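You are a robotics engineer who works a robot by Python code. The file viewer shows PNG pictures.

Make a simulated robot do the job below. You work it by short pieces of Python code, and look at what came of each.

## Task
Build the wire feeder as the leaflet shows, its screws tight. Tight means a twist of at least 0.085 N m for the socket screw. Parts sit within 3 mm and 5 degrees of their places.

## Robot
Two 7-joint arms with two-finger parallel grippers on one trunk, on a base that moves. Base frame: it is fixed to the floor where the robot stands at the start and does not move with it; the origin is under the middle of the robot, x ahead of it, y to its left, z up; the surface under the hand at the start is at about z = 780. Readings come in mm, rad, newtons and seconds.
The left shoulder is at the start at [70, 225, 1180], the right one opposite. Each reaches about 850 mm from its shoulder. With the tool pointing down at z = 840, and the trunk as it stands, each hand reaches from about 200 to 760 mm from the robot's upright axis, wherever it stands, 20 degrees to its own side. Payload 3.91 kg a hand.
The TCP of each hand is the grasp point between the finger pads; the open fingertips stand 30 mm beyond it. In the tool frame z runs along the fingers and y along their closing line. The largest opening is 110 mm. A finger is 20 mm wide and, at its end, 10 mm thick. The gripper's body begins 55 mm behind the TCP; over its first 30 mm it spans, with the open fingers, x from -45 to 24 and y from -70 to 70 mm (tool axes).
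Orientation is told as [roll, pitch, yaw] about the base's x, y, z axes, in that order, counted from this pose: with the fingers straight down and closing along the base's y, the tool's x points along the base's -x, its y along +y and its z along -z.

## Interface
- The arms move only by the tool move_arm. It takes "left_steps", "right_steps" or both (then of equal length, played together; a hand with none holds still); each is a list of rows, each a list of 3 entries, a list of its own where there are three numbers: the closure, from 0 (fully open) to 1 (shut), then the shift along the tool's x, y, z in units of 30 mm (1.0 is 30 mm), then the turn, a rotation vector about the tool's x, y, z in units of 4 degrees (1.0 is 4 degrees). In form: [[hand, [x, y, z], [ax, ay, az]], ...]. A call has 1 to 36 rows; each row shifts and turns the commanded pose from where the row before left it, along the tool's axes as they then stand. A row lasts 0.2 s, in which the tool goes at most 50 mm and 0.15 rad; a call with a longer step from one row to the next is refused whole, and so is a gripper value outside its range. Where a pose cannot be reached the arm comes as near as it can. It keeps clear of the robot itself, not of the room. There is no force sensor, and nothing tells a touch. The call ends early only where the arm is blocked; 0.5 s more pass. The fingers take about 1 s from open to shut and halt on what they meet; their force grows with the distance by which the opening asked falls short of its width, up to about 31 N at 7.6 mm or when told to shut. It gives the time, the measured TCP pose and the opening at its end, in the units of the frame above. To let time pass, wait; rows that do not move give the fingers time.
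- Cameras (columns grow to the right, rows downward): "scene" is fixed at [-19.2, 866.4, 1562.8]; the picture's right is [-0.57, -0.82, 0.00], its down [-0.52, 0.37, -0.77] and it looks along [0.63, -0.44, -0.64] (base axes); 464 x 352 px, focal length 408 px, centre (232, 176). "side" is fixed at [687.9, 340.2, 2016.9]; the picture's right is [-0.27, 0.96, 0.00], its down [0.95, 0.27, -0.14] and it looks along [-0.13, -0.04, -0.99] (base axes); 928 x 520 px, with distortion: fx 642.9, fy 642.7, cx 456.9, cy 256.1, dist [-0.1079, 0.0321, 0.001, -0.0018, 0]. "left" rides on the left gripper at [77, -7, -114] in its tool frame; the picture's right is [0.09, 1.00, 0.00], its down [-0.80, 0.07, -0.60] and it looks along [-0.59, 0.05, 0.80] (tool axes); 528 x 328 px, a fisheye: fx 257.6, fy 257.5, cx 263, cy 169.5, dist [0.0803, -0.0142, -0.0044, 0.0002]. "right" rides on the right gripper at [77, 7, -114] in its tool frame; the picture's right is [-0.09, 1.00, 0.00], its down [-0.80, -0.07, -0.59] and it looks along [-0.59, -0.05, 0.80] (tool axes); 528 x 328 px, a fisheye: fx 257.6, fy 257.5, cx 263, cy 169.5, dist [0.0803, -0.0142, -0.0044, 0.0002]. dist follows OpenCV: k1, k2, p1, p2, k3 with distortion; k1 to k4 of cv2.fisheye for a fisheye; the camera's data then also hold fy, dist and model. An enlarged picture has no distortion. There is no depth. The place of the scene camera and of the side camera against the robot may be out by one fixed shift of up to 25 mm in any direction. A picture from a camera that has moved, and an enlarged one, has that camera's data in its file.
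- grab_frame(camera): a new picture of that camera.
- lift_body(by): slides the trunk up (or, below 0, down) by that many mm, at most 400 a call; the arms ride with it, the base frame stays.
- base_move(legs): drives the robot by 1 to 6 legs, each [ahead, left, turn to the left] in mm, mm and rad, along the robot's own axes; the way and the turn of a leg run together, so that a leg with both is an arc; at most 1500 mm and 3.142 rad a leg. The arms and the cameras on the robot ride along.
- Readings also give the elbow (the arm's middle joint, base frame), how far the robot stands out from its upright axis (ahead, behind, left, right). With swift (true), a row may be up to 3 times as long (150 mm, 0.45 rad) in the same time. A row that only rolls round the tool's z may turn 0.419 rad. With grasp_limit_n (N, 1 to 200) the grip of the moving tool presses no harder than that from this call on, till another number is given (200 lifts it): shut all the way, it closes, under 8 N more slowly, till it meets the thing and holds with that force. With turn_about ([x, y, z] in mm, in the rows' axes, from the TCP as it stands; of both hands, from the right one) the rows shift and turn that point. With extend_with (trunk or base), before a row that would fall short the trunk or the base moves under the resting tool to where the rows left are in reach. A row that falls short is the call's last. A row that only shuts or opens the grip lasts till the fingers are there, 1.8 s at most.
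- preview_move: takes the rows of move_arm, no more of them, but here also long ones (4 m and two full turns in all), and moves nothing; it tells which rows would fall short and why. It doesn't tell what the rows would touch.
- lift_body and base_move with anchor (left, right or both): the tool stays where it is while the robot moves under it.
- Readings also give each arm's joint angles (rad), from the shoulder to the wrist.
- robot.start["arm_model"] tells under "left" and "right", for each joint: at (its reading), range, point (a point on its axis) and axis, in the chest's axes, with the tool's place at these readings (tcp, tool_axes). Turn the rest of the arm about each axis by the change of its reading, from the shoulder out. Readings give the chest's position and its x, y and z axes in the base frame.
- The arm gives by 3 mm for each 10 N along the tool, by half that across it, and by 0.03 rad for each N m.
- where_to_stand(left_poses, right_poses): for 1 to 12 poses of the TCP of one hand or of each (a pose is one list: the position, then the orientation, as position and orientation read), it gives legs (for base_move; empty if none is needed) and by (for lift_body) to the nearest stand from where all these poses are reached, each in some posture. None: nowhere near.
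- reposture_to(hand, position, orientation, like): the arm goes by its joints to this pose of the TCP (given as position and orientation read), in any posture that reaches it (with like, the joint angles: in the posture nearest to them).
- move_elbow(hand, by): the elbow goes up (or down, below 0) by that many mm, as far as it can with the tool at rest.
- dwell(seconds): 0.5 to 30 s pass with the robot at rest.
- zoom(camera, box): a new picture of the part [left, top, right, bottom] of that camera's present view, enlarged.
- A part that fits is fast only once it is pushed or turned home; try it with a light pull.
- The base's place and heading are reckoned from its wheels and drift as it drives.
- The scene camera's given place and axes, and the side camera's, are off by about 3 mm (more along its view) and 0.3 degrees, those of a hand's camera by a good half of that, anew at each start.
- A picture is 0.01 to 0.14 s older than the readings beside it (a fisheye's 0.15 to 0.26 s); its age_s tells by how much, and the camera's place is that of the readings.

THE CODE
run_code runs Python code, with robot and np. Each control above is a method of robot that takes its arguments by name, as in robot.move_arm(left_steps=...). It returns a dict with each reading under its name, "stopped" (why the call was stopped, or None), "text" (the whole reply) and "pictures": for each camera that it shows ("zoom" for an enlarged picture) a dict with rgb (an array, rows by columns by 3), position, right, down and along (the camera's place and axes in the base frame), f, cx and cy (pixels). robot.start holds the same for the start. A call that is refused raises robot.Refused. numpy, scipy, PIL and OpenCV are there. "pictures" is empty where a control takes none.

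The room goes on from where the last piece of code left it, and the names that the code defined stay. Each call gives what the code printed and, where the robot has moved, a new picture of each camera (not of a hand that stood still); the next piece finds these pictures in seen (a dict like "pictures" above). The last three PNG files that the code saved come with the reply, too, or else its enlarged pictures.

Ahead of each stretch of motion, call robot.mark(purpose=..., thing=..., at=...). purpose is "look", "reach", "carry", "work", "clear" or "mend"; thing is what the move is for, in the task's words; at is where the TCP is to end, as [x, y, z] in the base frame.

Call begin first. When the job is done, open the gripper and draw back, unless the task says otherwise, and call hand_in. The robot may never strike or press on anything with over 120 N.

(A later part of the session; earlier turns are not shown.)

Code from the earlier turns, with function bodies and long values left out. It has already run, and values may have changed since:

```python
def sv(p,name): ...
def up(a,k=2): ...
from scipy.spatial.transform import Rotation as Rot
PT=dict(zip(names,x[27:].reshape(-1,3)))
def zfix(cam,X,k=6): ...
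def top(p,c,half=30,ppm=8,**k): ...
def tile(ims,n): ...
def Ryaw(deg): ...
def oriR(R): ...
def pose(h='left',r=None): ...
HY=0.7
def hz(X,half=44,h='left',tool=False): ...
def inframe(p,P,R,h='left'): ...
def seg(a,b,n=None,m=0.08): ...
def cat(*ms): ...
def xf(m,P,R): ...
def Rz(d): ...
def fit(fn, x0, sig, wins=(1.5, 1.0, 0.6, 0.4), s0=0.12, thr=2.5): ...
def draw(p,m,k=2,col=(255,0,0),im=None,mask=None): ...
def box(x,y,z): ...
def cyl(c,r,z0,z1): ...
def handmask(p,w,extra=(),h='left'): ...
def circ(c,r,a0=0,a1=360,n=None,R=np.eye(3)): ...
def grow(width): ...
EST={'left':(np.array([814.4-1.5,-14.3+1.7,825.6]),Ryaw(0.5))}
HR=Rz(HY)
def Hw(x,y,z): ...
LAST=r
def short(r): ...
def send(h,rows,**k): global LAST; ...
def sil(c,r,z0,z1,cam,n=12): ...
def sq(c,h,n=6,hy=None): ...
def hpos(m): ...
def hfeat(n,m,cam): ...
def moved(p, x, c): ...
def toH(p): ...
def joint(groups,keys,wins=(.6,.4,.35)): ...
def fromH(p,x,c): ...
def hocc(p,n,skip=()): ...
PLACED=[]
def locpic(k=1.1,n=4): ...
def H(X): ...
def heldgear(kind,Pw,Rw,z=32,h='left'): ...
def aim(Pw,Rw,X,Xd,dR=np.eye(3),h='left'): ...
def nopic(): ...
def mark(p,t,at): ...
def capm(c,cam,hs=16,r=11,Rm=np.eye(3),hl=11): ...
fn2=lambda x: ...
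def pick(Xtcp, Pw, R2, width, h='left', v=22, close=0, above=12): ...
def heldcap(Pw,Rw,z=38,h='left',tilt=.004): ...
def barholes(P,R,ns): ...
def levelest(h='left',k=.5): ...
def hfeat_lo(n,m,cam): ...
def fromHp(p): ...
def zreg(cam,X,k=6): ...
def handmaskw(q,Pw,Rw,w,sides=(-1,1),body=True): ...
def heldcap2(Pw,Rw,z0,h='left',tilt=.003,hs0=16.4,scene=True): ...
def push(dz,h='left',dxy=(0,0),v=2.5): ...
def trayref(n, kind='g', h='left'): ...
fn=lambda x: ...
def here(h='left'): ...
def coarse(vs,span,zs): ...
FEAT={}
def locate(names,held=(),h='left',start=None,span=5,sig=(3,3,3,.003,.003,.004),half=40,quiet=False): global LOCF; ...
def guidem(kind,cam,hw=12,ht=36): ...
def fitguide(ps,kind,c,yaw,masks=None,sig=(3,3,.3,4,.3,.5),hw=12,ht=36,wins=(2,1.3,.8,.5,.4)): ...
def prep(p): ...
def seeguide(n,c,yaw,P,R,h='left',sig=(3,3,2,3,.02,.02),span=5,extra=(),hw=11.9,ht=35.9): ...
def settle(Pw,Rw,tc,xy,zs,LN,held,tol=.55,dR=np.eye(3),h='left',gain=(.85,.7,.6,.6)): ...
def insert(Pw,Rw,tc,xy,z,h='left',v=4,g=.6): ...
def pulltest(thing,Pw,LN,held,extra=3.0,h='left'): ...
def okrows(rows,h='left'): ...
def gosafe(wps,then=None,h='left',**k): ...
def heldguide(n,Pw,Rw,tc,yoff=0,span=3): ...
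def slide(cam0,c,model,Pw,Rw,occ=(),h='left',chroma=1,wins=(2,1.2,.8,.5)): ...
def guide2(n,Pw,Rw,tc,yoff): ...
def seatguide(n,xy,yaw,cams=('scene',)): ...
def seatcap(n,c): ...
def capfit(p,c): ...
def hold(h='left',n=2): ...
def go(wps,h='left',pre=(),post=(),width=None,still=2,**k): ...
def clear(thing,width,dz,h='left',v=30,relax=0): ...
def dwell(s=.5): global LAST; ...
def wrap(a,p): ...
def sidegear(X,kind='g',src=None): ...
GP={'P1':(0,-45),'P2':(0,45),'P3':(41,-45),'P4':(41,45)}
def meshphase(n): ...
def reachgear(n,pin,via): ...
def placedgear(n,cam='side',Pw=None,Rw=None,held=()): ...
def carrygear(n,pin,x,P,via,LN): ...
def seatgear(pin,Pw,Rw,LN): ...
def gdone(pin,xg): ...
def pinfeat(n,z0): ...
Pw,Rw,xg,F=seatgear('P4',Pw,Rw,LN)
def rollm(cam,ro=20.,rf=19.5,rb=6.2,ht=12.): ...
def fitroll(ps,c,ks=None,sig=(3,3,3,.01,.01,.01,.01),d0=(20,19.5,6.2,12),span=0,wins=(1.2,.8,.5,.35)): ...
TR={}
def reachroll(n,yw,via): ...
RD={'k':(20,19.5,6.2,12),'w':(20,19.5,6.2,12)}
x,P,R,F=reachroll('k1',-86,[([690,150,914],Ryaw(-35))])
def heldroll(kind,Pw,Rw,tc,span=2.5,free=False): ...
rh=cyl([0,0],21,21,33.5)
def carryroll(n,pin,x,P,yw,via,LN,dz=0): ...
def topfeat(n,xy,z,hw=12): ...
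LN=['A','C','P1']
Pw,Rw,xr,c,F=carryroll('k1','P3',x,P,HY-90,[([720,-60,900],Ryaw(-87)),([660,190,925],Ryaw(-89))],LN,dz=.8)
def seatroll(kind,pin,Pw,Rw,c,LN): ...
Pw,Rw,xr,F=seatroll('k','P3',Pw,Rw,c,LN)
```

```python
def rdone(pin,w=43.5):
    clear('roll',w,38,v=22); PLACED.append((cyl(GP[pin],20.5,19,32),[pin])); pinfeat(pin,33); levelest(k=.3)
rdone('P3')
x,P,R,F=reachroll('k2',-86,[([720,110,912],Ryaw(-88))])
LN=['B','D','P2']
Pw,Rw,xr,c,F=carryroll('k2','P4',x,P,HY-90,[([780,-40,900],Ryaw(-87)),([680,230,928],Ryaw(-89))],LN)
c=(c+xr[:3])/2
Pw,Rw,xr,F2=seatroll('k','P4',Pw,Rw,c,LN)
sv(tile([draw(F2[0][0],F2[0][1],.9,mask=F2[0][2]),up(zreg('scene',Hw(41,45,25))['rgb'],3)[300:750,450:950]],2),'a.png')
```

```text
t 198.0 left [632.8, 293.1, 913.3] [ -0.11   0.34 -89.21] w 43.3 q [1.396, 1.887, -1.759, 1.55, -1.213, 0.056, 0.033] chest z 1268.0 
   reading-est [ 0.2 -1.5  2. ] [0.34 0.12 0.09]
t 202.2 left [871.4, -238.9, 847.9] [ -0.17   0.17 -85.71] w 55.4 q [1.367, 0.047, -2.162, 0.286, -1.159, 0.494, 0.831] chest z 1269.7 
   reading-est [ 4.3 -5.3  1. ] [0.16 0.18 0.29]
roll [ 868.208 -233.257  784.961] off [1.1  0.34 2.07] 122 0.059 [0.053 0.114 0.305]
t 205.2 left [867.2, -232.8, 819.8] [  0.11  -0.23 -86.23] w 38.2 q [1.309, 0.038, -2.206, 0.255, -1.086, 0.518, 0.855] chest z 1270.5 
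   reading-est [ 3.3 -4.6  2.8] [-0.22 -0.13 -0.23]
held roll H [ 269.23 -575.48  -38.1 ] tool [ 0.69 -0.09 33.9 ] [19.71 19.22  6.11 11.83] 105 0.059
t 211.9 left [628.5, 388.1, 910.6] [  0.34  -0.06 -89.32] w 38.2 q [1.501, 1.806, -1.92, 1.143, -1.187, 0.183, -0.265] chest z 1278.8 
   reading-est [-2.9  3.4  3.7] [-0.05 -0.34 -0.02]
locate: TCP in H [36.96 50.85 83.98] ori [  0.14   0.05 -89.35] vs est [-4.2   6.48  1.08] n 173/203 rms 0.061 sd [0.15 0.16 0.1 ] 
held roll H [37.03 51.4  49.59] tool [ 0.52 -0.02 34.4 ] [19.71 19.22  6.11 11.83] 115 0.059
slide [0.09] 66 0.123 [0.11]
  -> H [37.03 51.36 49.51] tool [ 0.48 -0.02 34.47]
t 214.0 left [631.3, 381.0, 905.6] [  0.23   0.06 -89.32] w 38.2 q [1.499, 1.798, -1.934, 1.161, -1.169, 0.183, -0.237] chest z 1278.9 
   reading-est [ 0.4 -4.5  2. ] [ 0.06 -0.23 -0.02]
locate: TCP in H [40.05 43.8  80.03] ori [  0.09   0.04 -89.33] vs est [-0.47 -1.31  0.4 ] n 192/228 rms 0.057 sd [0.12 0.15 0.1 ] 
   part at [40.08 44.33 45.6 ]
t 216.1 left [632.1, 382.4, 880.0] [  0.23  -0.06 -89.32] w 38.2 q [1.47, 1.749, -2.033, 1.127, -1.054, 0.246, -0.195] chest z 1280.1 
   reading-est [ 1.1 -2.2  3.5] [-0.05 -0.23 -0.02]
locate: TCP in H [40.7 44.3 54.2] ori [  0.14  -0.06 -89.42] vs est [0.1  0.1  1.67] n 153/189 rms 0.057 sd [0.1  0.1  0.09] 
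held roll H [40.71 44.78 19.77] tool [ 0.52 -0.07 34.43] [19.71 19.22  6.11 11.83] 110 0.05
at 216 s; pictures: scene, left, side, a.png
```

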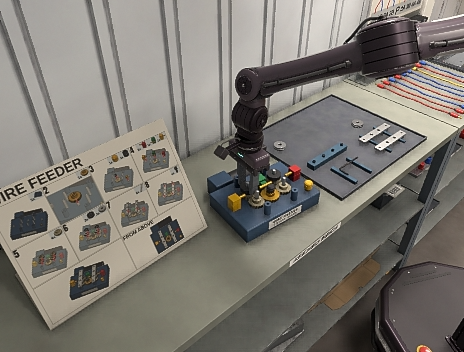

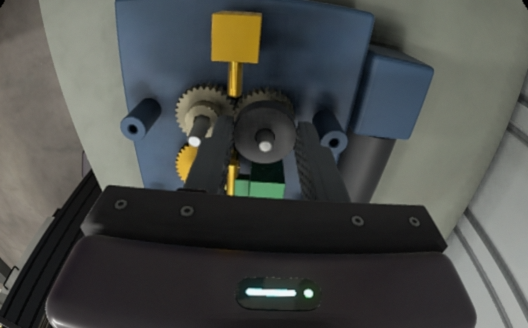

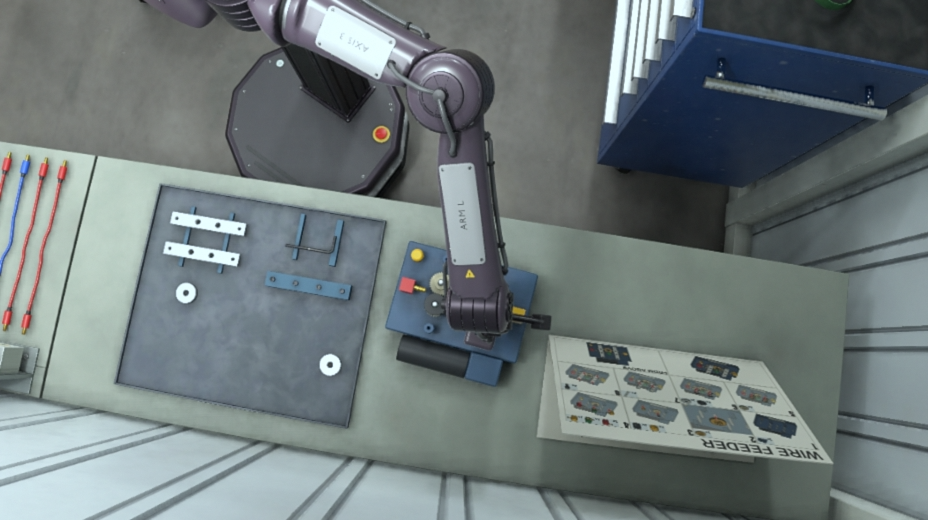

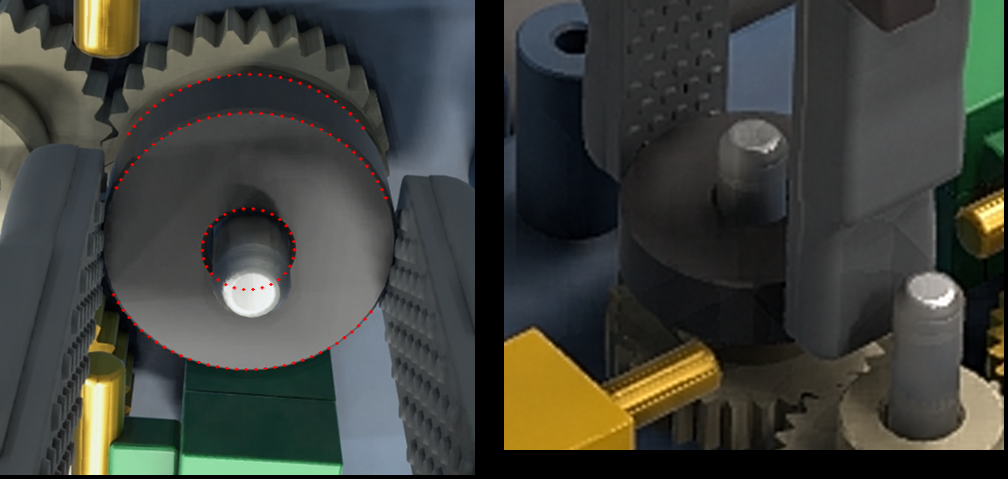

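```python
rdone('P4')
x,P,R,F=reachroll('w1',HY,[([720,250,914],Ryaw(-45))])
sv(draw(F[0][0],F[0][1],1.3,mask=F[0][2]),'a.png')
```

```text
t 217.9 left [630.9, 384.1, 918.0] [  0.23  -0.06 -89.32] w 43.2 q [1.471, 1.808, -1.871, 1.161, -1.208, 0.178, -0.255] chest z 1280.1 
   reading-est [-0.1 -0.5  3.5] [-0.05 -0.23 -0.02]
t 221.9 left [792.2, 131.8, 848.9] [0.11 0.11 0.92] w 56.4 q [1.382, 1.192, -1.92, 1.176, -1.056, 0.124, 1.967] chest z 1283.5 
   reading-est [ 0.4 -2.5  2.3] [0.11 0.12 0.22]
roll [790.272 132.449 787.723] off [-1.53 -1.82  5.13] 86 0.069 [0.15  0.064 0.329]
at 222 s; pictures: scene, left, side, a.png
```

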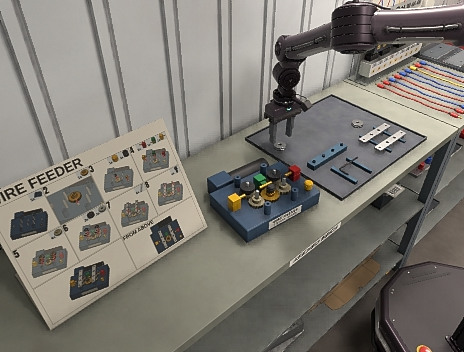

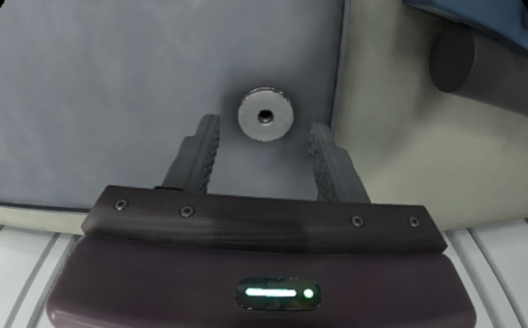

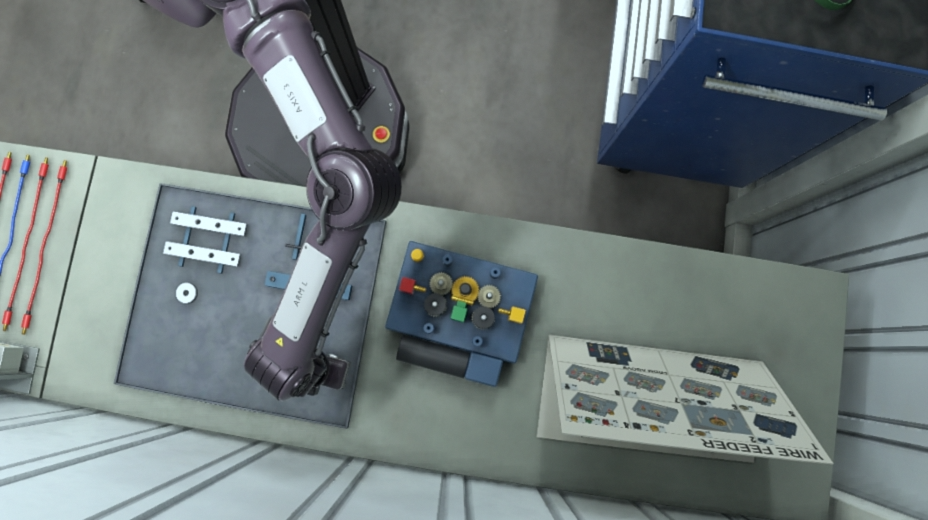

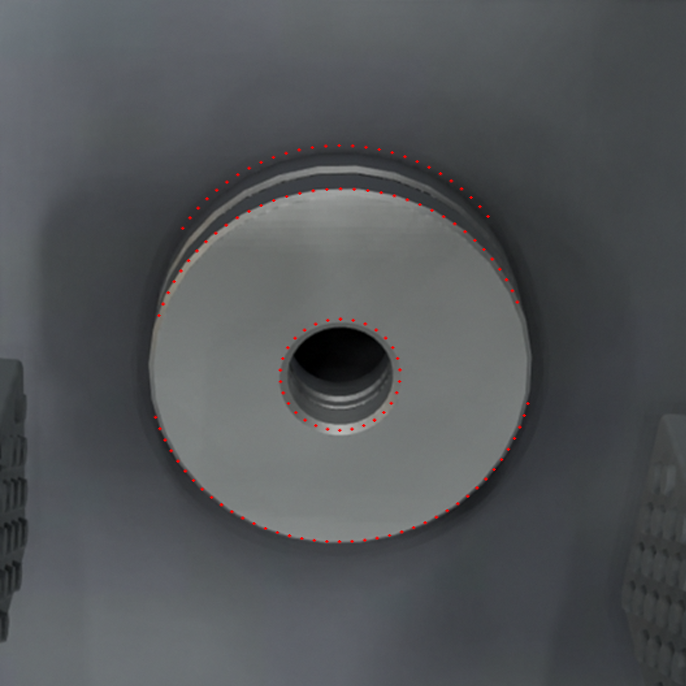

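```python
_rollm=rollm
def rollm(cam,ro=20.,rf=19.5,rb=6.2,ht=12.):
    if KIND[0]=='w': return cat(circ([0,0,ht-.45],ro,n=80),circ([0,0,ht],rb,n=36))
    return _rollm(cam,ro,rf,rb,ht)
KIND=['w']; RD['w']=(19.75,19.3,6.15,11.9)
P,R=pose(); p=hz(TR['w1']+[0,0,8],48); q=inframe(p,P,R)
x,info,F=fitroll([q],TR['w1']+[0,-2,2],[handmask(p,56)],span=4,d0=RD['w']); print(x,x[:3]-TR['w1'],info)
sv(draw(F[0][0],F[0][1],1.1,mask=F[0][2]),'a.png')
```

```text
[791.856 132.656 784.956  19.75   19.3     6.151  11.9  ] [ 0.055 -1.615  2.367] {'n': 97, 'rms': 0.064, 'sd': array([0.142, 0.05 , 0.308, 0.01 , 0.01 , 0.01 , 0.01 ])}
at 222 s; pictures: a.png
```

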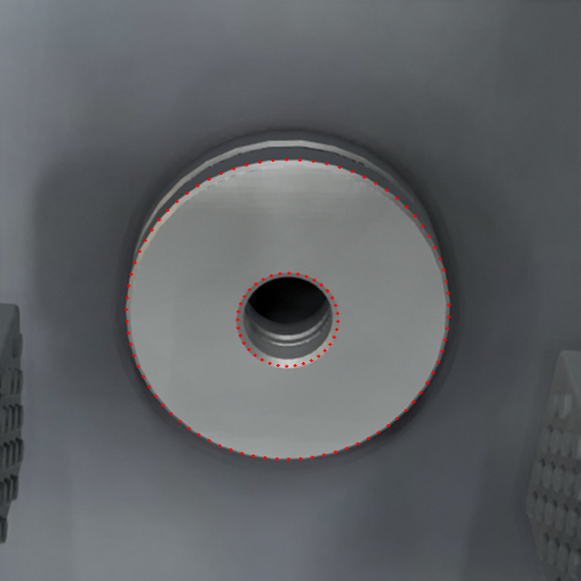

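```python
LN=['A','B','P1','P3']
Pw,Rw,xr,c,F=carryroll('w1','P2',x,P,HY,[([690,270,928],Ryaw(HY))],LN,dz=-.8)
i0=draw(F[1][0],F[1][1],3,mask=F[1][2])[300:750,450:950]
assert np.linalg.norm(c-xr[:3])<2
c=(c+xr[:3])/2
Pw,Rw,xr,F2=seatroll('w','P2',Pw,Rw,c,LN)
sv(tile([i0,draw(F2[0][0],F2[0][1],.85,mask=F2[0][2]),up(zreg('scene',Hw(0,45,25))['rgb'],3)[300:750,450:950]],3),'a.png')
```

```text
t 224.4 left [792.7, 133.2, 816.3] [0.11 0.   0.8 ] w 38.1 q [1.312, 1.152, -1.913, 1.115, -0.995, 0.145, 1.962] chest z 1274.4 
   reading-est [ 1.2 -1.8  1.6] [0.11 0.   0.1 ]
held roll H [ 198.37 -209.15  -39.32] tool [ 0.89 -0.06 31.62] [19.75 19.3   6.15 11.9 ] 71 0.063
t 227.5 left [589.9, 385.4, 905.9] [0.17 0.   0.8 ] w 38.1 q [1.377, 1.932, -1.834, 1.306, -1.15, 0.178, 1.339] chest z 1270.1 
   reading-est [-1.3  0.4  1.3] [0.17 0.   0.1 ]
locate: TCP in H [ 0.06 47.04 80.53] ori [0.16 0.03 0.63] vs est [-0.86  1.97 -0.09] n 213/280 rms 0.062 sd [0.11 0.13 0.24] 
held roll H [-0.89 47.03 49.01] tool [ 0.93 -0.1  31.51] [19.75 19.3   6.15 11.9 ] 75 0.062
slide [-0.27] 78 0.1 [0.09]
  -> H [-1.01 47.02 49.25] tool [ 1.06 -0.11 31.28]
t 229.2 left [593.0, 383.0, 902.6] [0.17 0.   0.8 ] w 38.1 q [1.379, 1.923, -1.848, 1.306, -1.138, 0.178, 1.349] chest z 1270.1 
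   reading-est [ 1.7 -2.1  2. ] [0.17 0.   0.1 ]
locate: TCP in H [ 1.49 44.91 77.03] ori [0.16 0.04 0.64] vs est [ 0.58 -0.3   0.44] n 214/280 rms 0.065 sd [0.11 0.13 0.24] 
   part at [ 0.48 44.89 45.64]
t 231.3 left [591.8, 381.9, 876.3] [ 0.06 -0.17  0.8 ] w 38.1 q [1.377, 1.887, -1.946, 1.285, -1.038, 0.206, 1.379] chest z 1270.2 
   reading-est [ 0.2 -3.   2.8] [ 0.06 -0.17  0.1 ]
locate: TCP in H [ 0.37 44.92 50.98] ori [ 0.05 -0.1   0.62] vs est [-0.84 -0.06  1.48] n 198/239 rms 0.064 sd [0.09 0.07 0.22] 
held roll H [-0.6  44.93 19.53] tool [ 1.03 -0.02 31.45] [19.75 19.3   6.15 11.9 ] 77 0.051
at 231 s; pictures: scene, left, side, a.png
```

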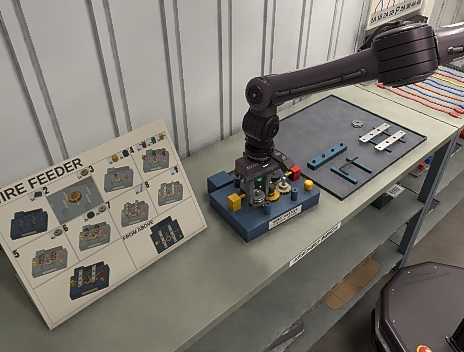

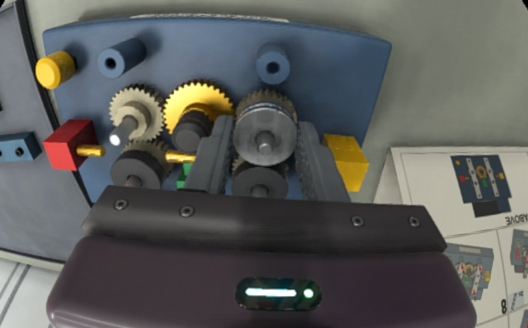

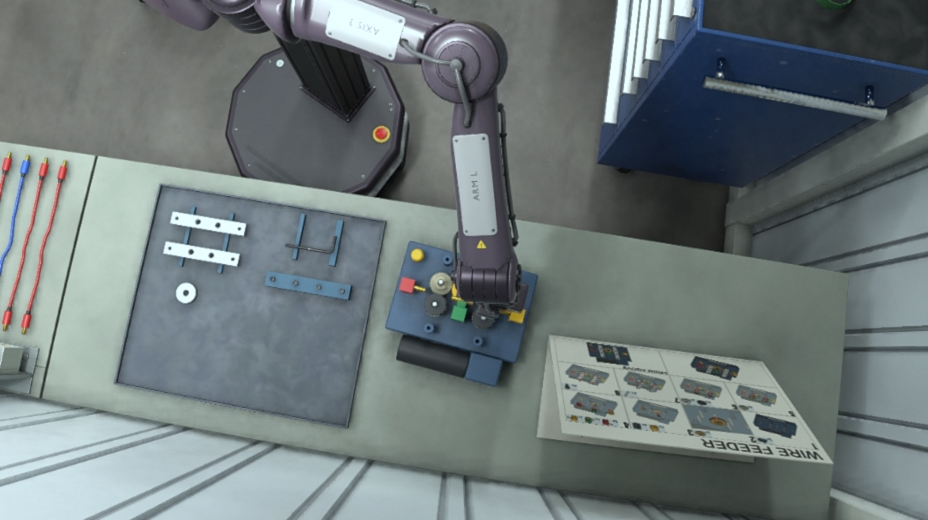

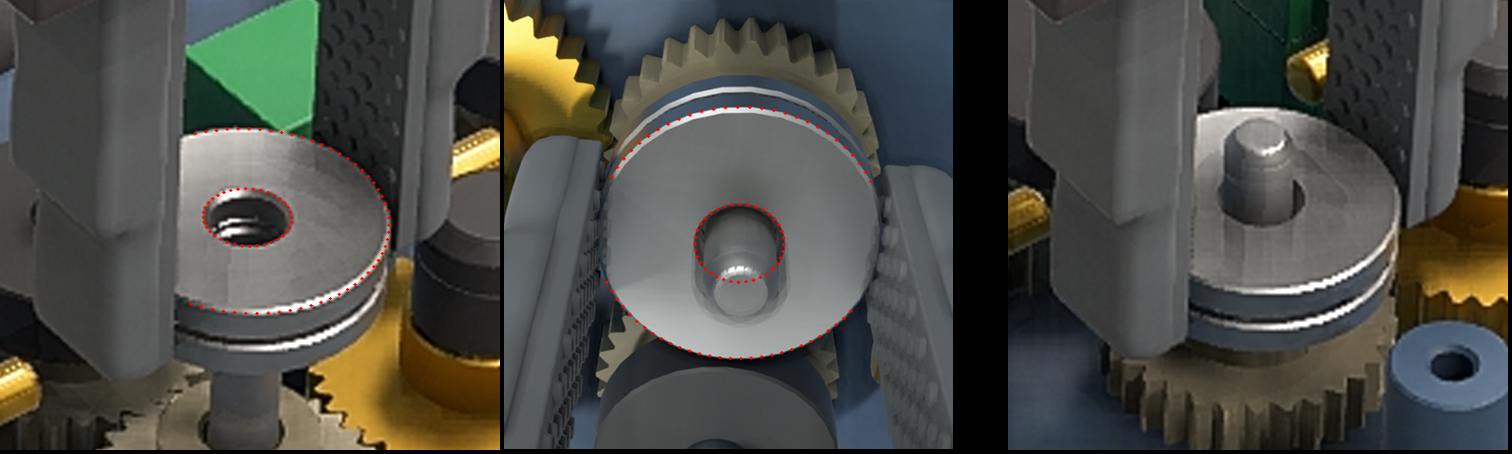

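```python
rdone('P2',43)
x,P,R,F=reachroll('w2',HY,[([660,150,914],Ryaw(HY))])
assert abs(x[2]-783.2-1.2)<2.5
LN=['A','B','P2','P4']
Pw,Rw,xr,c,F=carryroll('w2','P1',x,P,HY,[([700,0,900],Ryaw(HY)),([630,180,925],Ryaw(HY))],LN,dz=-.8)
assert np.linalg.norm(c-xr[:3])<2
c=(c+xr[:3])/2
Pw,Rw,xr,F2=seatroll('w','P1',Pw,Rw,c,LN)
ims=[top(zfix('side',(PT[b+'b']+PT[b+'c'])/2),(PT[b+'b']+PT[b+'c'])/2,(85,22),7) for b in('b1','b2')]
sv(tile([tile(ims,1),draw(F2[0][0],F2[0][1],.85,mask=F2[0][2])],2),'a.png')
```

```text
t 232.9 left [591.9, 381.3, 913.3] [ 0.06 -0.11  0.8 ] w 43.2 q [1.354, 1.943, -1.798, 1.326, -1.164, 0.176, 1.349] chest z 1270.1 
   reading-est [ 0.3 -3.6  1.8] [ 0.06 -0.11  0.1 ]
t 237.6 left [741.5, -177.3, 848.7] [ 0.23 -0.23  0.52] w 55.1 q [1.379, 0.723, -1.785, 1.466, -1.215, -0.115, 2.67] chest z 1266.3 
   reading-est [ 1.8 -2.2  1.5] [ 0.23 -0.23 -0.18]
roll [ 741.572 -176.268  784.523] off [ 1.86 -1.19  1.35] 86 0.062 [0.146 0.055 0.323]
t 239.8 left [740.6, -178.1, 815.2] [ 0.34 -0.06  0.63] w 38.5 q [1.314, 0.684, -1.798, 1.391, -1.154, -0.133, 2.639] chest z 1266.3 
   reading-est [ 0.8 -4.1  0. ] [ 0.34 -0.05 -0.07]
held roll H [ 143.51 -519.65  -39.76] tool [-0.11 -0.04 30.96] [19.75 19.3   6.15 11.9 ] 77 0.067
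t 244.3 left [588.4, 294.2, 905.5] [ 0.06 -0.11  0.74] w 38.5 q [1.276, 2.004, -1.744, 1.681, -1.117, 0.073, 1.618] chest z 1264.9 
   reading-est [-2.9 -0.7  1.5] [ 0.06 -0.11  0.04]
locate: TCP in H [ -2.4  -43.15  78.91] ori [0.04 0.03 0.62] vs est [-2.31  1.78 -1.05] n 211/280 rms 0.062 sd [0.11 0.12 0.26] 
held roll H [ -2.24 -43.14  47.84] tool [-0.17 -0.   31.06] [19.75 19.3   6.15 11.9 ] 75 0.065
slide [-1.08] 75 0.119 [0.1]
  -> H [ -2.75 -43.19  48.79] tool [ 0.33 -0.06 30.11]
t 246.7 left [593.0, 291.7, 901.9] [ 0.06 -0.11  0.74] w 38.5 q [1.276, 1.99, -1.745, 1.677, -1.112, 0.07, 1.627] chest z 1264.9 
   reading-est [ 1.7 -3.4  2.1] [ 0.06 -0.11  0.04]
locate: TCP in H [  1.31 -46.41  75.93] ori [ 0.03 -0.03  0.63] vs est [ 1.49 -1.59  0.14] n 209/280 rms 0.058 sd [0.11 0.11 0.27] 
   part at [  1.25 -46.43  45.34]
t 247.6 left [592.3, 290.9, 901.7] [ 0.06 -0.11  0.74] w 38.5 q [1.274, 1.995, -1.749, 1.681, -1.108, 0.07, 1.627] chest z 1264.9 
   reading-est [ 0.3 -3.5  2.4] [ 0.06 -0.11  0.04]
locate: TCP in H [ -0.36 -45.84  75.94] ori [0.04 0.02 0.62] vs est [-0.92 -0.3   0.66] n 199/280 rms 0.06 sd [0.11 0.11 0.27] 
   part at [ -0.45 -45.85  45.36]
t 249.7 left [592.5, 293.2, 874.8] [ 0.06 -0.17  0.74] w 38.5 q [1.258, 1.948, -1.824, 1.639, -1.016, 0.075, 1.634] chest z 1265.2 
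   reading-est [ 1.1 -1.4  2.1] [ 0.06 -0.17  0.04]
locate: TCP in H [  0.43 -44.49  50.09] ori [ 0.07 -0.13  0.63] vs est [0.51 0.85 1.4 ] n 189/239 rms 0.065 sd [0.09 0.06 0.23] 
held roll H [  0.5  -44.44  19.24] tool [-0.01  0.   30.84] [19.75 19.3   6.15 11.9 ] 79 0.055
at 250 s; pictures: scene, left, side
```

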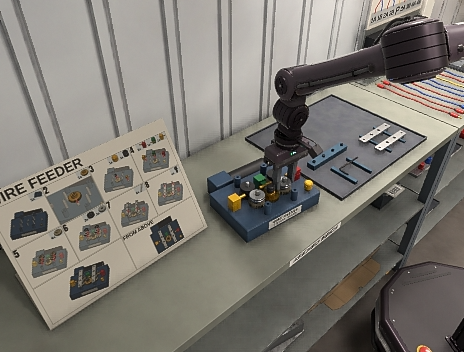

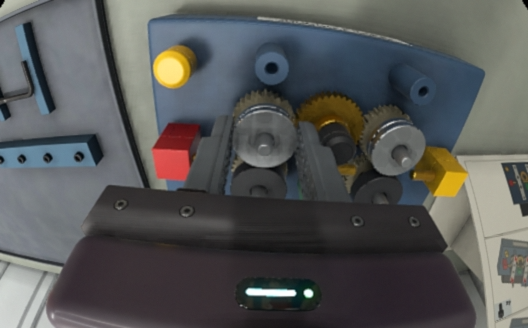

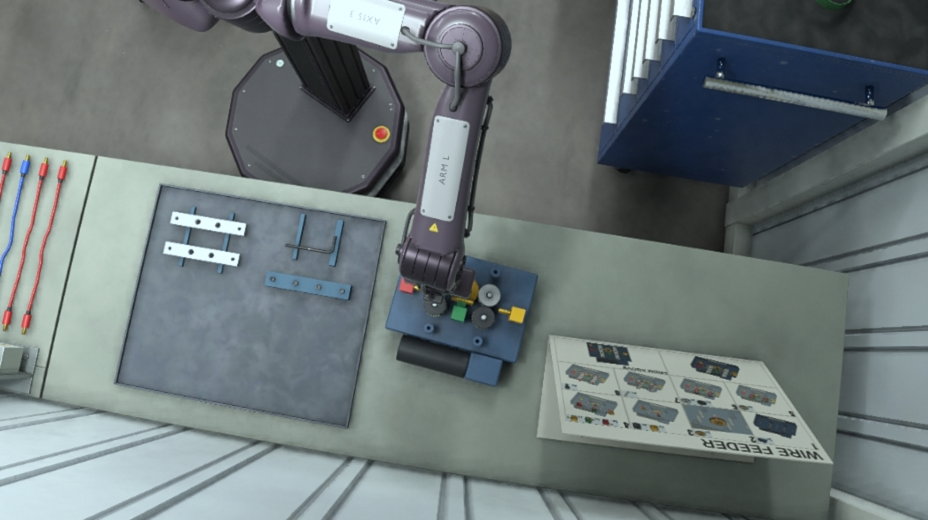

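```python
cb=(PT['b1b']+PT['b1c'])/2
sv(tile([tile([i[:,:] for i in [top(zfix('side',cb),cb,(85,20),6)]],1),up(zfix('scene',PT['b1a']+[20,-20,-5])['rgb'],2.2)[150:650]],1),'a.png')
```

```text
at 250 s; pictures: a.png
```

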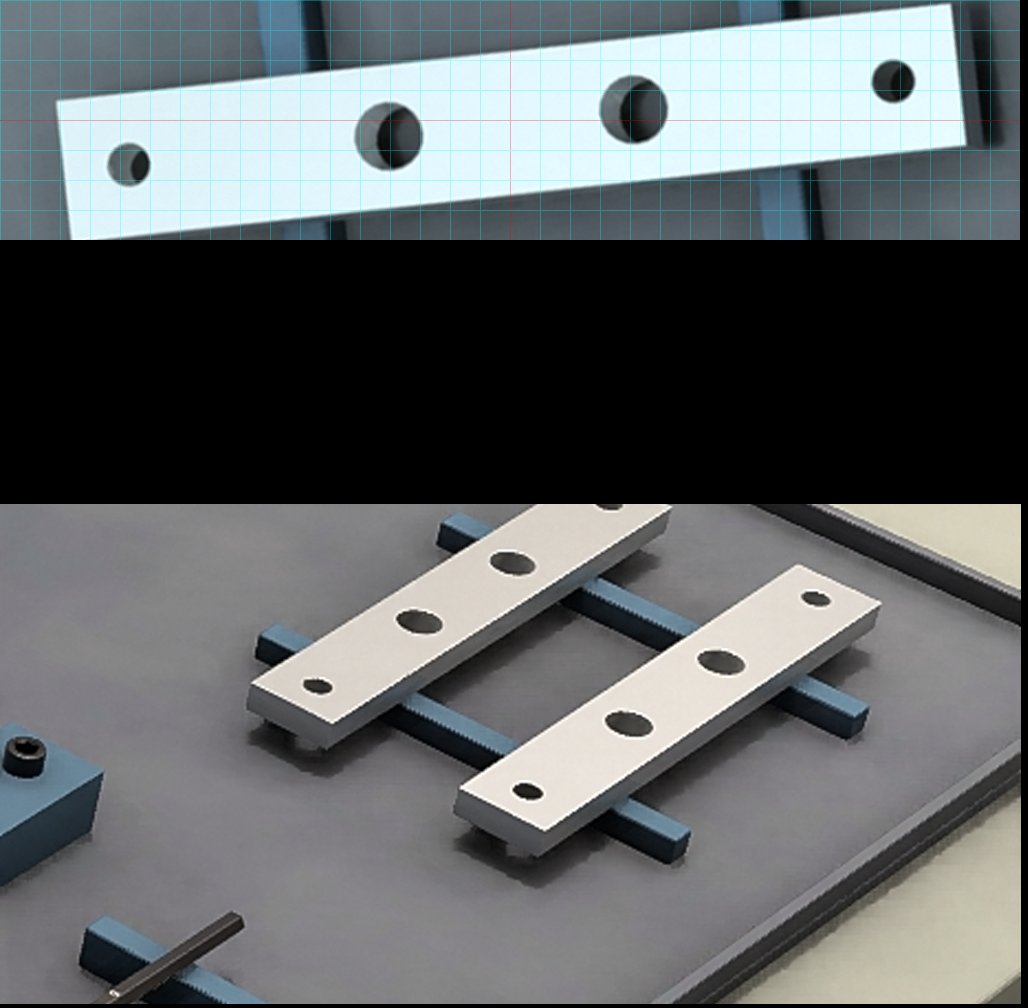

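```python
rdone('P1',43)
def barm(hw=12.,hl=75.,r1=5.7,r2=3.6):
    return cat(seg([-hl,-hw,0],[hl,-hw,0],50,.02),seg([-hl,hw,0],[hl,hw,0],50,.02),seg([-hl,-hw,0],[-hl,hw,0],10),seg([hl,-hw,0],[hl,hw,0],10),
       *[circ([s*20.5,0,0],r1,n=36) for s in(-1,1)],*[circ([s*64,0,0],r2,n=28) for s in(-1,1)])
def Rb(x): return Rot.from_rotvec([x[4],x[5],0]).as_matrix()@Rz(x[3])
def fitbar(ps,c,yaw,ks=None,sig=(3,3,3,2,.003,.003),span=0,wins=(1.3,.9,.6,.4),dims=None):
    ks=ks or [None]*len(ps); m0=barm(*(dims or BD))
    if span: c=c-coarse([(p,xf(m0,c,Rz(yaw)),k) for p,k in zip(ps,ks)],span,np.arange(-3,3.1,1.5))
    fn=lambda x:[(p,xf(m0,x[:3],Rb(x)),k) for p,k in zip(ps,ks)]
    x,info=fit(fn,[*c,yaw,0,0],sig,wins=wins); return x,info,fn(x)
BD=(12,75,5.7,3.6); TB={}
for b in('b1','b2'):
    c=(PT[b+'b']+PT[b+'c'])/2; ps=[zfix('side',c),zfix('scene',c)]
    fn=lambda x:[(p,xf(barm(*x[4:]),x[:3],Rz(x[3])),None) for p in ps]
    x,info=fit(fn,[*c,96.2,*BD],[2,2,1,2,.3,.5,.3,.3],wins=(1,.7,.5)); TB[b]=x; print(b,x.round(2),info['rms'])
def barpics(P,R,c,yaw,ds=(-62,-20,20,55)):
    ps=[hz(c+Rz(yaw)@[d,0,0],42) for d in ds]; return [inframe(p,P,R) for p in ps],[handmask(p,LAST['left_width']) for p in ps]
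def reachbar(b,via):
    X=TB[b][:3]; yw=TB[b][3]-180; mark('reach','bar',X+[0,0,23])
    gosafe(via+[(X+[0,0,90],Ryaw(yw)),(X+[0,0,55],Ryaw(yw))],then=[(X+[0,0,23],Ryaw(yw))],width=40,blend=18,ramp=3,still=0); dwell(.6)
    P,R=pose(); ps,ks=barpics(P,R,X,yw); x,info,F=fitbar(ps,X+(P-EST['left'][0])*.5,yw,ks,span=5)
    print('bar',x[:4],'off',(x[:3]-X).round(2),info['n'],info['rms'],info['sd'][:4]); return x,P,R,F
x,P,R,F=reachbar('b1',[([600,130,914],Ryaw(-30))])
sv(tile([draw(p,m,.8,mask=k) for p,m,k in F],4),'a.png')
```

```text
t 251.4 left [594.6, 292.8, 912.2] [ 0.06 -0.11  0.74] w 43.3 q [1.264, 2.007, -1.693, 1.686, -1.154, 0.08, 1.623] chest z 1260.9 
   reading-est [ 3.2 -1.8  1.5] [ 0.06 -0.11  0.04]
b1 [ 599.64 -175.82  799.22   96.23   11.96   75.06    5.64    3.51] 0.114
b2 [ 659.4  -169.36  799.1    96.23   11.96   75.08    5.63    3.51] 0.112
t 255.6 left [602.4, -178.2, 856.7] [ -0.06   0.11 -84.  ] w 40.5 q [1.379, 0.831, -1.871, 1.974, -1.208, -0.293, 1.569] chest z 1271.0 
   reading-est [ 2.8 -2.4  2.5] [ 0.11  0.07 -0.22]
bar [ 601.821 -175.841  800.786  -83.812] off [ 2.18 -0.02  1.57] 319 0.049 [0.021 0.051 0.136 0.029]
at 256 s; pictures: scene, left, side, a.png
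```

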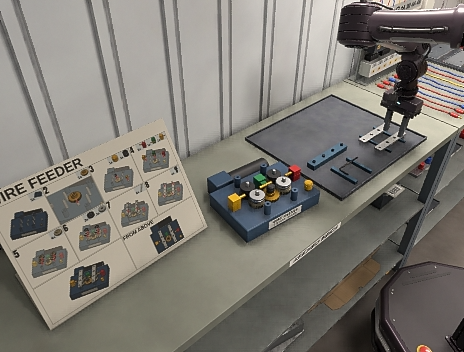

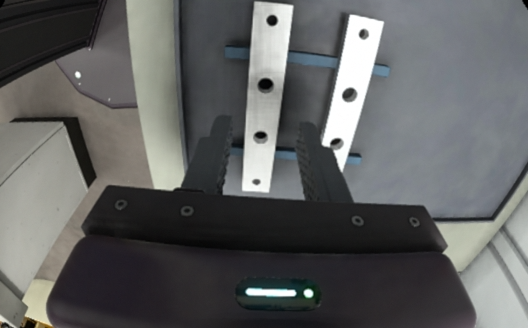

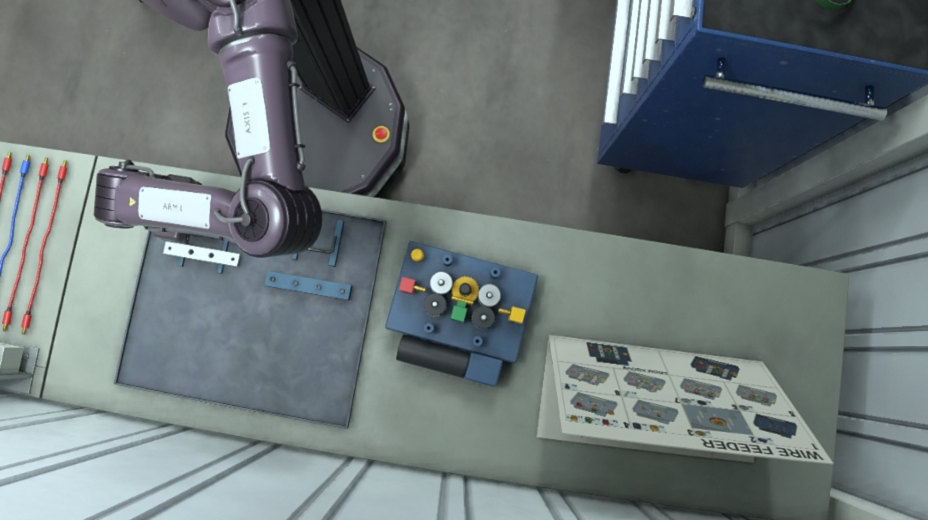

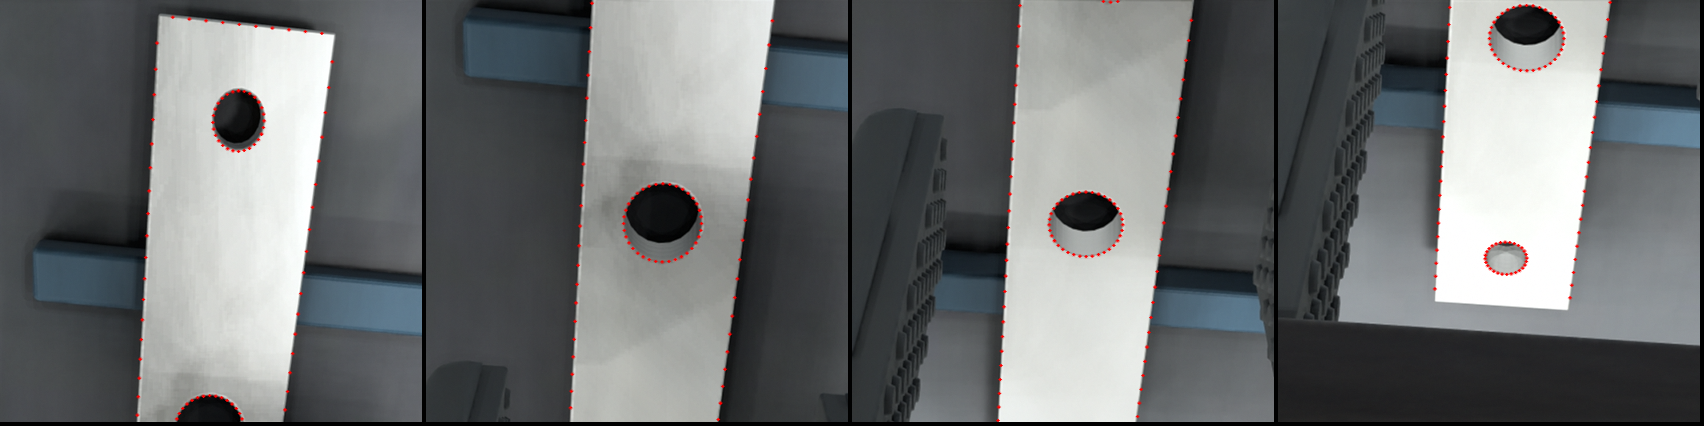

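```python
BD=(12,75.05,5.63,3.52); GT={}
for n,xy in [('green',(45.5,0)),('red',(20.5,-102)),('yellow',(20.5,102))]:
    c=Hw(*xy,35.2); ps=[zreg('side',c),zreg('scene',c)]
    for p in ps: p.pop('_g2',None); p['chroma']=0
    fn=lambda x:[(p,xf(sq([0,0,0],x[4],14),c+HR@x[:3],Rz(HY+x[3])),None) for p in ps]
    xx,info=fit(fn,[0,0,0,0,12],[1,1,1,2,.3],wins=(1.2,.8,.5)); print(n,xx.round(2),info['n'],info['rms']); GT[n]=(np.array([*xy,35.2])+xx[:3],xx[3])
    FEAT[n]=(GT[n][0],lambda cam,n=n:xf(sq([0,0,0],12,14),GT[n][0],Rz(GT[n][1])))
bh=box([-77,77],[-13,13],[23,32.5])
def heldbar(Pw,Rw,tc,span=0):
    yaw=np.degrees(oriR(Rw)[2]); c=Pw+Rw@tc; ps,ks=barpics(Pw,Rw,c,yaw,(-55,-22,12,35))
    x,info,F=fitbar(ps,c,yaw,ks,span=span,sig=(2,2,2,1,.01,.02))
    print('held bar H',H(x[:3]).round(2),'yaw',round(x[3]-HY,2),'tilt',np.degrees(x[4:]).round(2),'tool',(Rw.T@(x[:3]-Pw)).round(2),info['n'],info['rms']); return x,F
def carrybar(b,side,x,P,R,via,LN):
    pick(x[:3]+[0,0,23.6],P,Rz(x[3]-np.degrees(oriR(R)[2]))@EST['left'][1],36)
    assert 22.3<LAST['left_width']<24
    P,R=pose(); xb,F=heldbar(P,R,np.array([0,0,23.6]),3); tc=R.T@(xb[:3]-P)
    EST['left']=(TB[b][:3]-R@tc,EST['left'][1]); levelest(k=.4); P,R=EST['left']
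    T=Hw(20.5,45*side,43+8+5)-Ryaw(HY)@tc; mark('carry','bar',T-[0,0,16])
    gosafe([(P+[0,0,50],R)]+via+[(T+[0,0,24],Ryaw(HY)),(T,Ryaw(HY))],blend=18,ramp=3,still=0); dwell(.7)
    Pw,Rw=locate(LN,[bh]); xb,F=heldbar(Pw,Rw,tc); return Pw,Rw,xb,F
LN=['B','P2','P4','red','green','yellow']
Pw,Rw,xb,F=carrybar('b1',-1,x,P,R,[([615,-20,900],Ryaw(-55)),([615,190,925],Ryaw(-10))],LN)
sv(tile([locpic(.6,6),tile([draw(p,m,.7,mask=k) for p,m,k in F],4)],1),'a.png')
```

```text
green [ 0.2   0.45  0.2  -0.11 11.92] 106 0.097
red [-0.03 -0.56  0.1   0.12 11.84] 99 0.06
yellow [ 0.35  0.3  -0.06  0.33 11.96] 108 0.106
t 258.0 left [600.2, -176.0, 823.0] [ -0.06   0.06 -83.31] w 23.1 q [1.309, 0.81, -1.895, 1.906, -1.133, -0.337, 1.518] chest z 1271.0 
   reading-est [ 1.9 -1.5  1.8] [0.05 0.06 0.28]
held bar H [   3.01 -517.04  -24.34] yaw -84.33 tilt [-0.32  0.05] tool [-1.09 -0.08 23.34] 197 0.062
t 262.4 left [609.6, 295.1, 903.7] [0.   0.06 0.63] w 23.1 q [1.37, 1.941, -1.794, 1.6, -1.157, 0.061, 1.597] chest z 1270.6 
   reading-est [-1.3 -0.1  0.4] [-0.    0.06 -0.07]
locate: TCP in H [ 17.87 -42.65  79.13] ori [-0.03 -0.01  0.57] vs est [-1.57  2.25 -0.21] n 225/318 rms 0.059 sd [0.14 0.09 0.13] 
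held bar H [ 18.98 -42.72  55.6 ] yaw -0.48 tilt [-0.13 -0.44] tool [-1.1  -0.05 23.53] 199 0.043
at 263 s; pictures: scene, left, side, a.png
```

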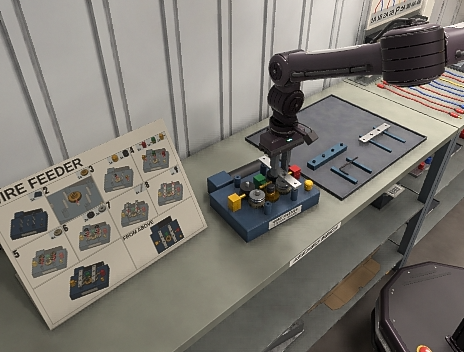

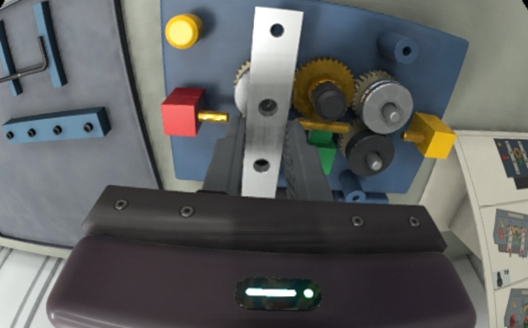

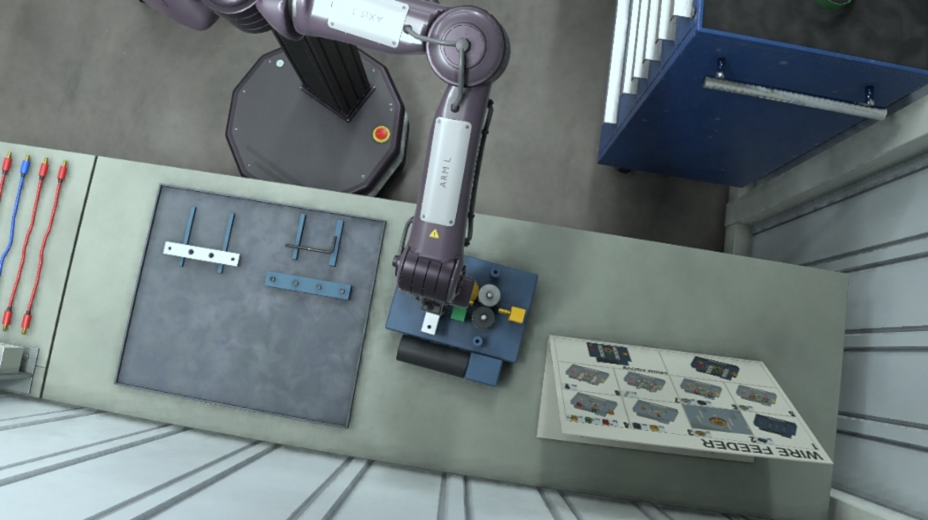

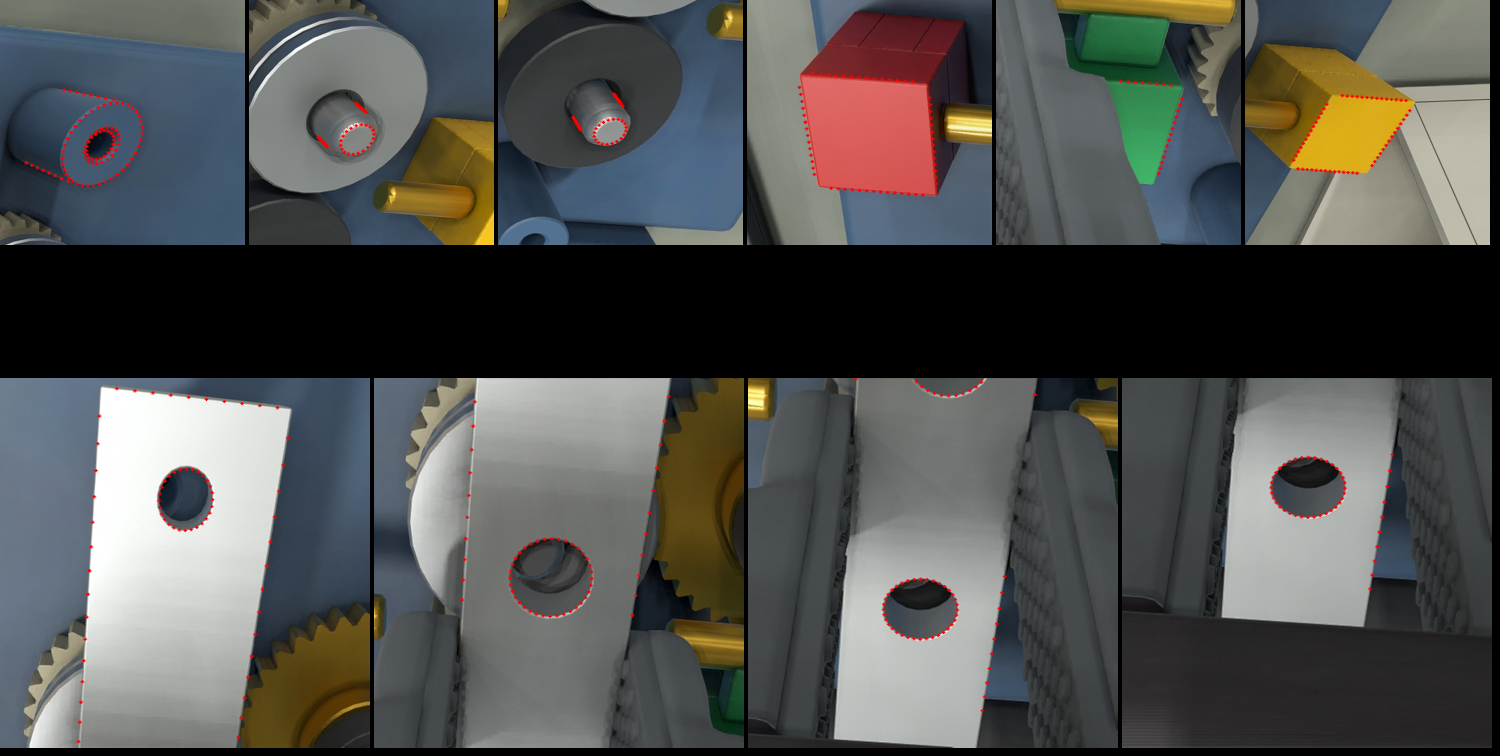

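```python
def seatbar(side,Pw,Rw,xb,LN):
    tc=Rw.T@(xb[:3]-Pw); xy=(20.5,45*side); dR=Rot.from_rotvec([0,-xb[5]*.7,0]).as_matrix()@Rz(HY-xb[3])
    Pw,Rw,e=settle(Pw,Rw,tc,xy,[53.6,53.2,53],LN,[bh],tol=.95,dR=dR,gain=(.85,.6,.6)); assert e<1.1
    xb,F=heldbar(Pw,Rw,tc); c=H(xb[:3]); t=c[:2]+(np.array(xy)-c[:2])*.6
    a=aim(Pw,Rw,xb[:3],Hw(t[0],t[1],c[2]-.7),Rz((HY-xb[3])*.7)); go([a,(a[0]-[0,0,c[2]-.7-38.8],a[1])],v=3.5,ramp=2,blend=.5)
    Pw,Rw=locate(LN,[bh]); xb,F=heldbar(Pw,Rw,tc); return Pw,Rw,xb,F
Pw,Rw,xb,F=seatbar(-1,Pw,Rw,xb,LN)
sv(tile([draw(p,m,.8,mask=k) for p,m,k in F[:2]]+[top(zreg('side',Hw(84.5,-45,40)),Hw(84.5,-45,40),14,15,grid=50)],3),'a.png')
```

```text
t 264.2 left [611.5, 290.9, 902.6] [-0.23  0.06  0.97] w 23.1 q [1.37, 1.932, -1.799, 1.604, -1.152, 0.059, 1.618] chest z 1270.6 
   reading-est [ 0.8 -4.6  1.5] [-0.23 -0.25 -0.2 ]
locate: TCP in H [ 19.23 -46.27  77.34] ori [-0.2  -0.11  1.01] vs est [-0.04 -1.67  0.2 ] n 234/321 rms 0.062 sd [0.12 0.09 0.1 ] 
   part at [ 20.38 -46.4   53.81]
t 265.1 left [612.3, 292.3, 901.8] [-0.23  0.06  0.97] w 23.1 q [1.368, 1.929, -1.801, 1.597, -1.148, 0.063, 1.614] chest z 1270.6 
   reading-est [ 1.5 -2.4  1.1] [-0.23 -0.25 -0.2 ]
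locate: TCP in H [ 19.89 -45.5   76.54] ori [-0.23 -0.07  1.  ] vs est [ 0.58 -0.06 -0.19] n 232/321 rms 0.065 sd [0.12 0.09 0.1 ] 
   part at [ 21.02 -45.64  53.01]
held bar H [ 21.02 -45.62  53.01] yaw -0.01 tilt [-0.13 -0.5 ] tool [-1.1  -0.03 23.53] 209 0.053
t 267.0 left [611.7, 292.7, 888.5] [-0.23  0.06  0.97] w 23.1 q [1.358, 1.908, -1.84, 1.58, -1.101, 0.068, 1.62] chest z 1270.6 
   reading-est [ 0.7 -2.3  2.2] [-0.23 -0.25 -0.21]
locate: TCP in H [ 19.75 -45.15  63.53] ori [-0.19 -0.09  0.96] vs est [ 0.18 -0.03  1.2 ] n 231/320 rms 0.064 sd [0.1  0.08 0.09] 
held bar H [ 20.87 -45.28  40.03] yaw -0.03 tilt [-0.01 -0.57] tool [-1.08 -0.05 23.5 ] 204 0.067
at 267 s; pictures: scene, left, side, a.png
```

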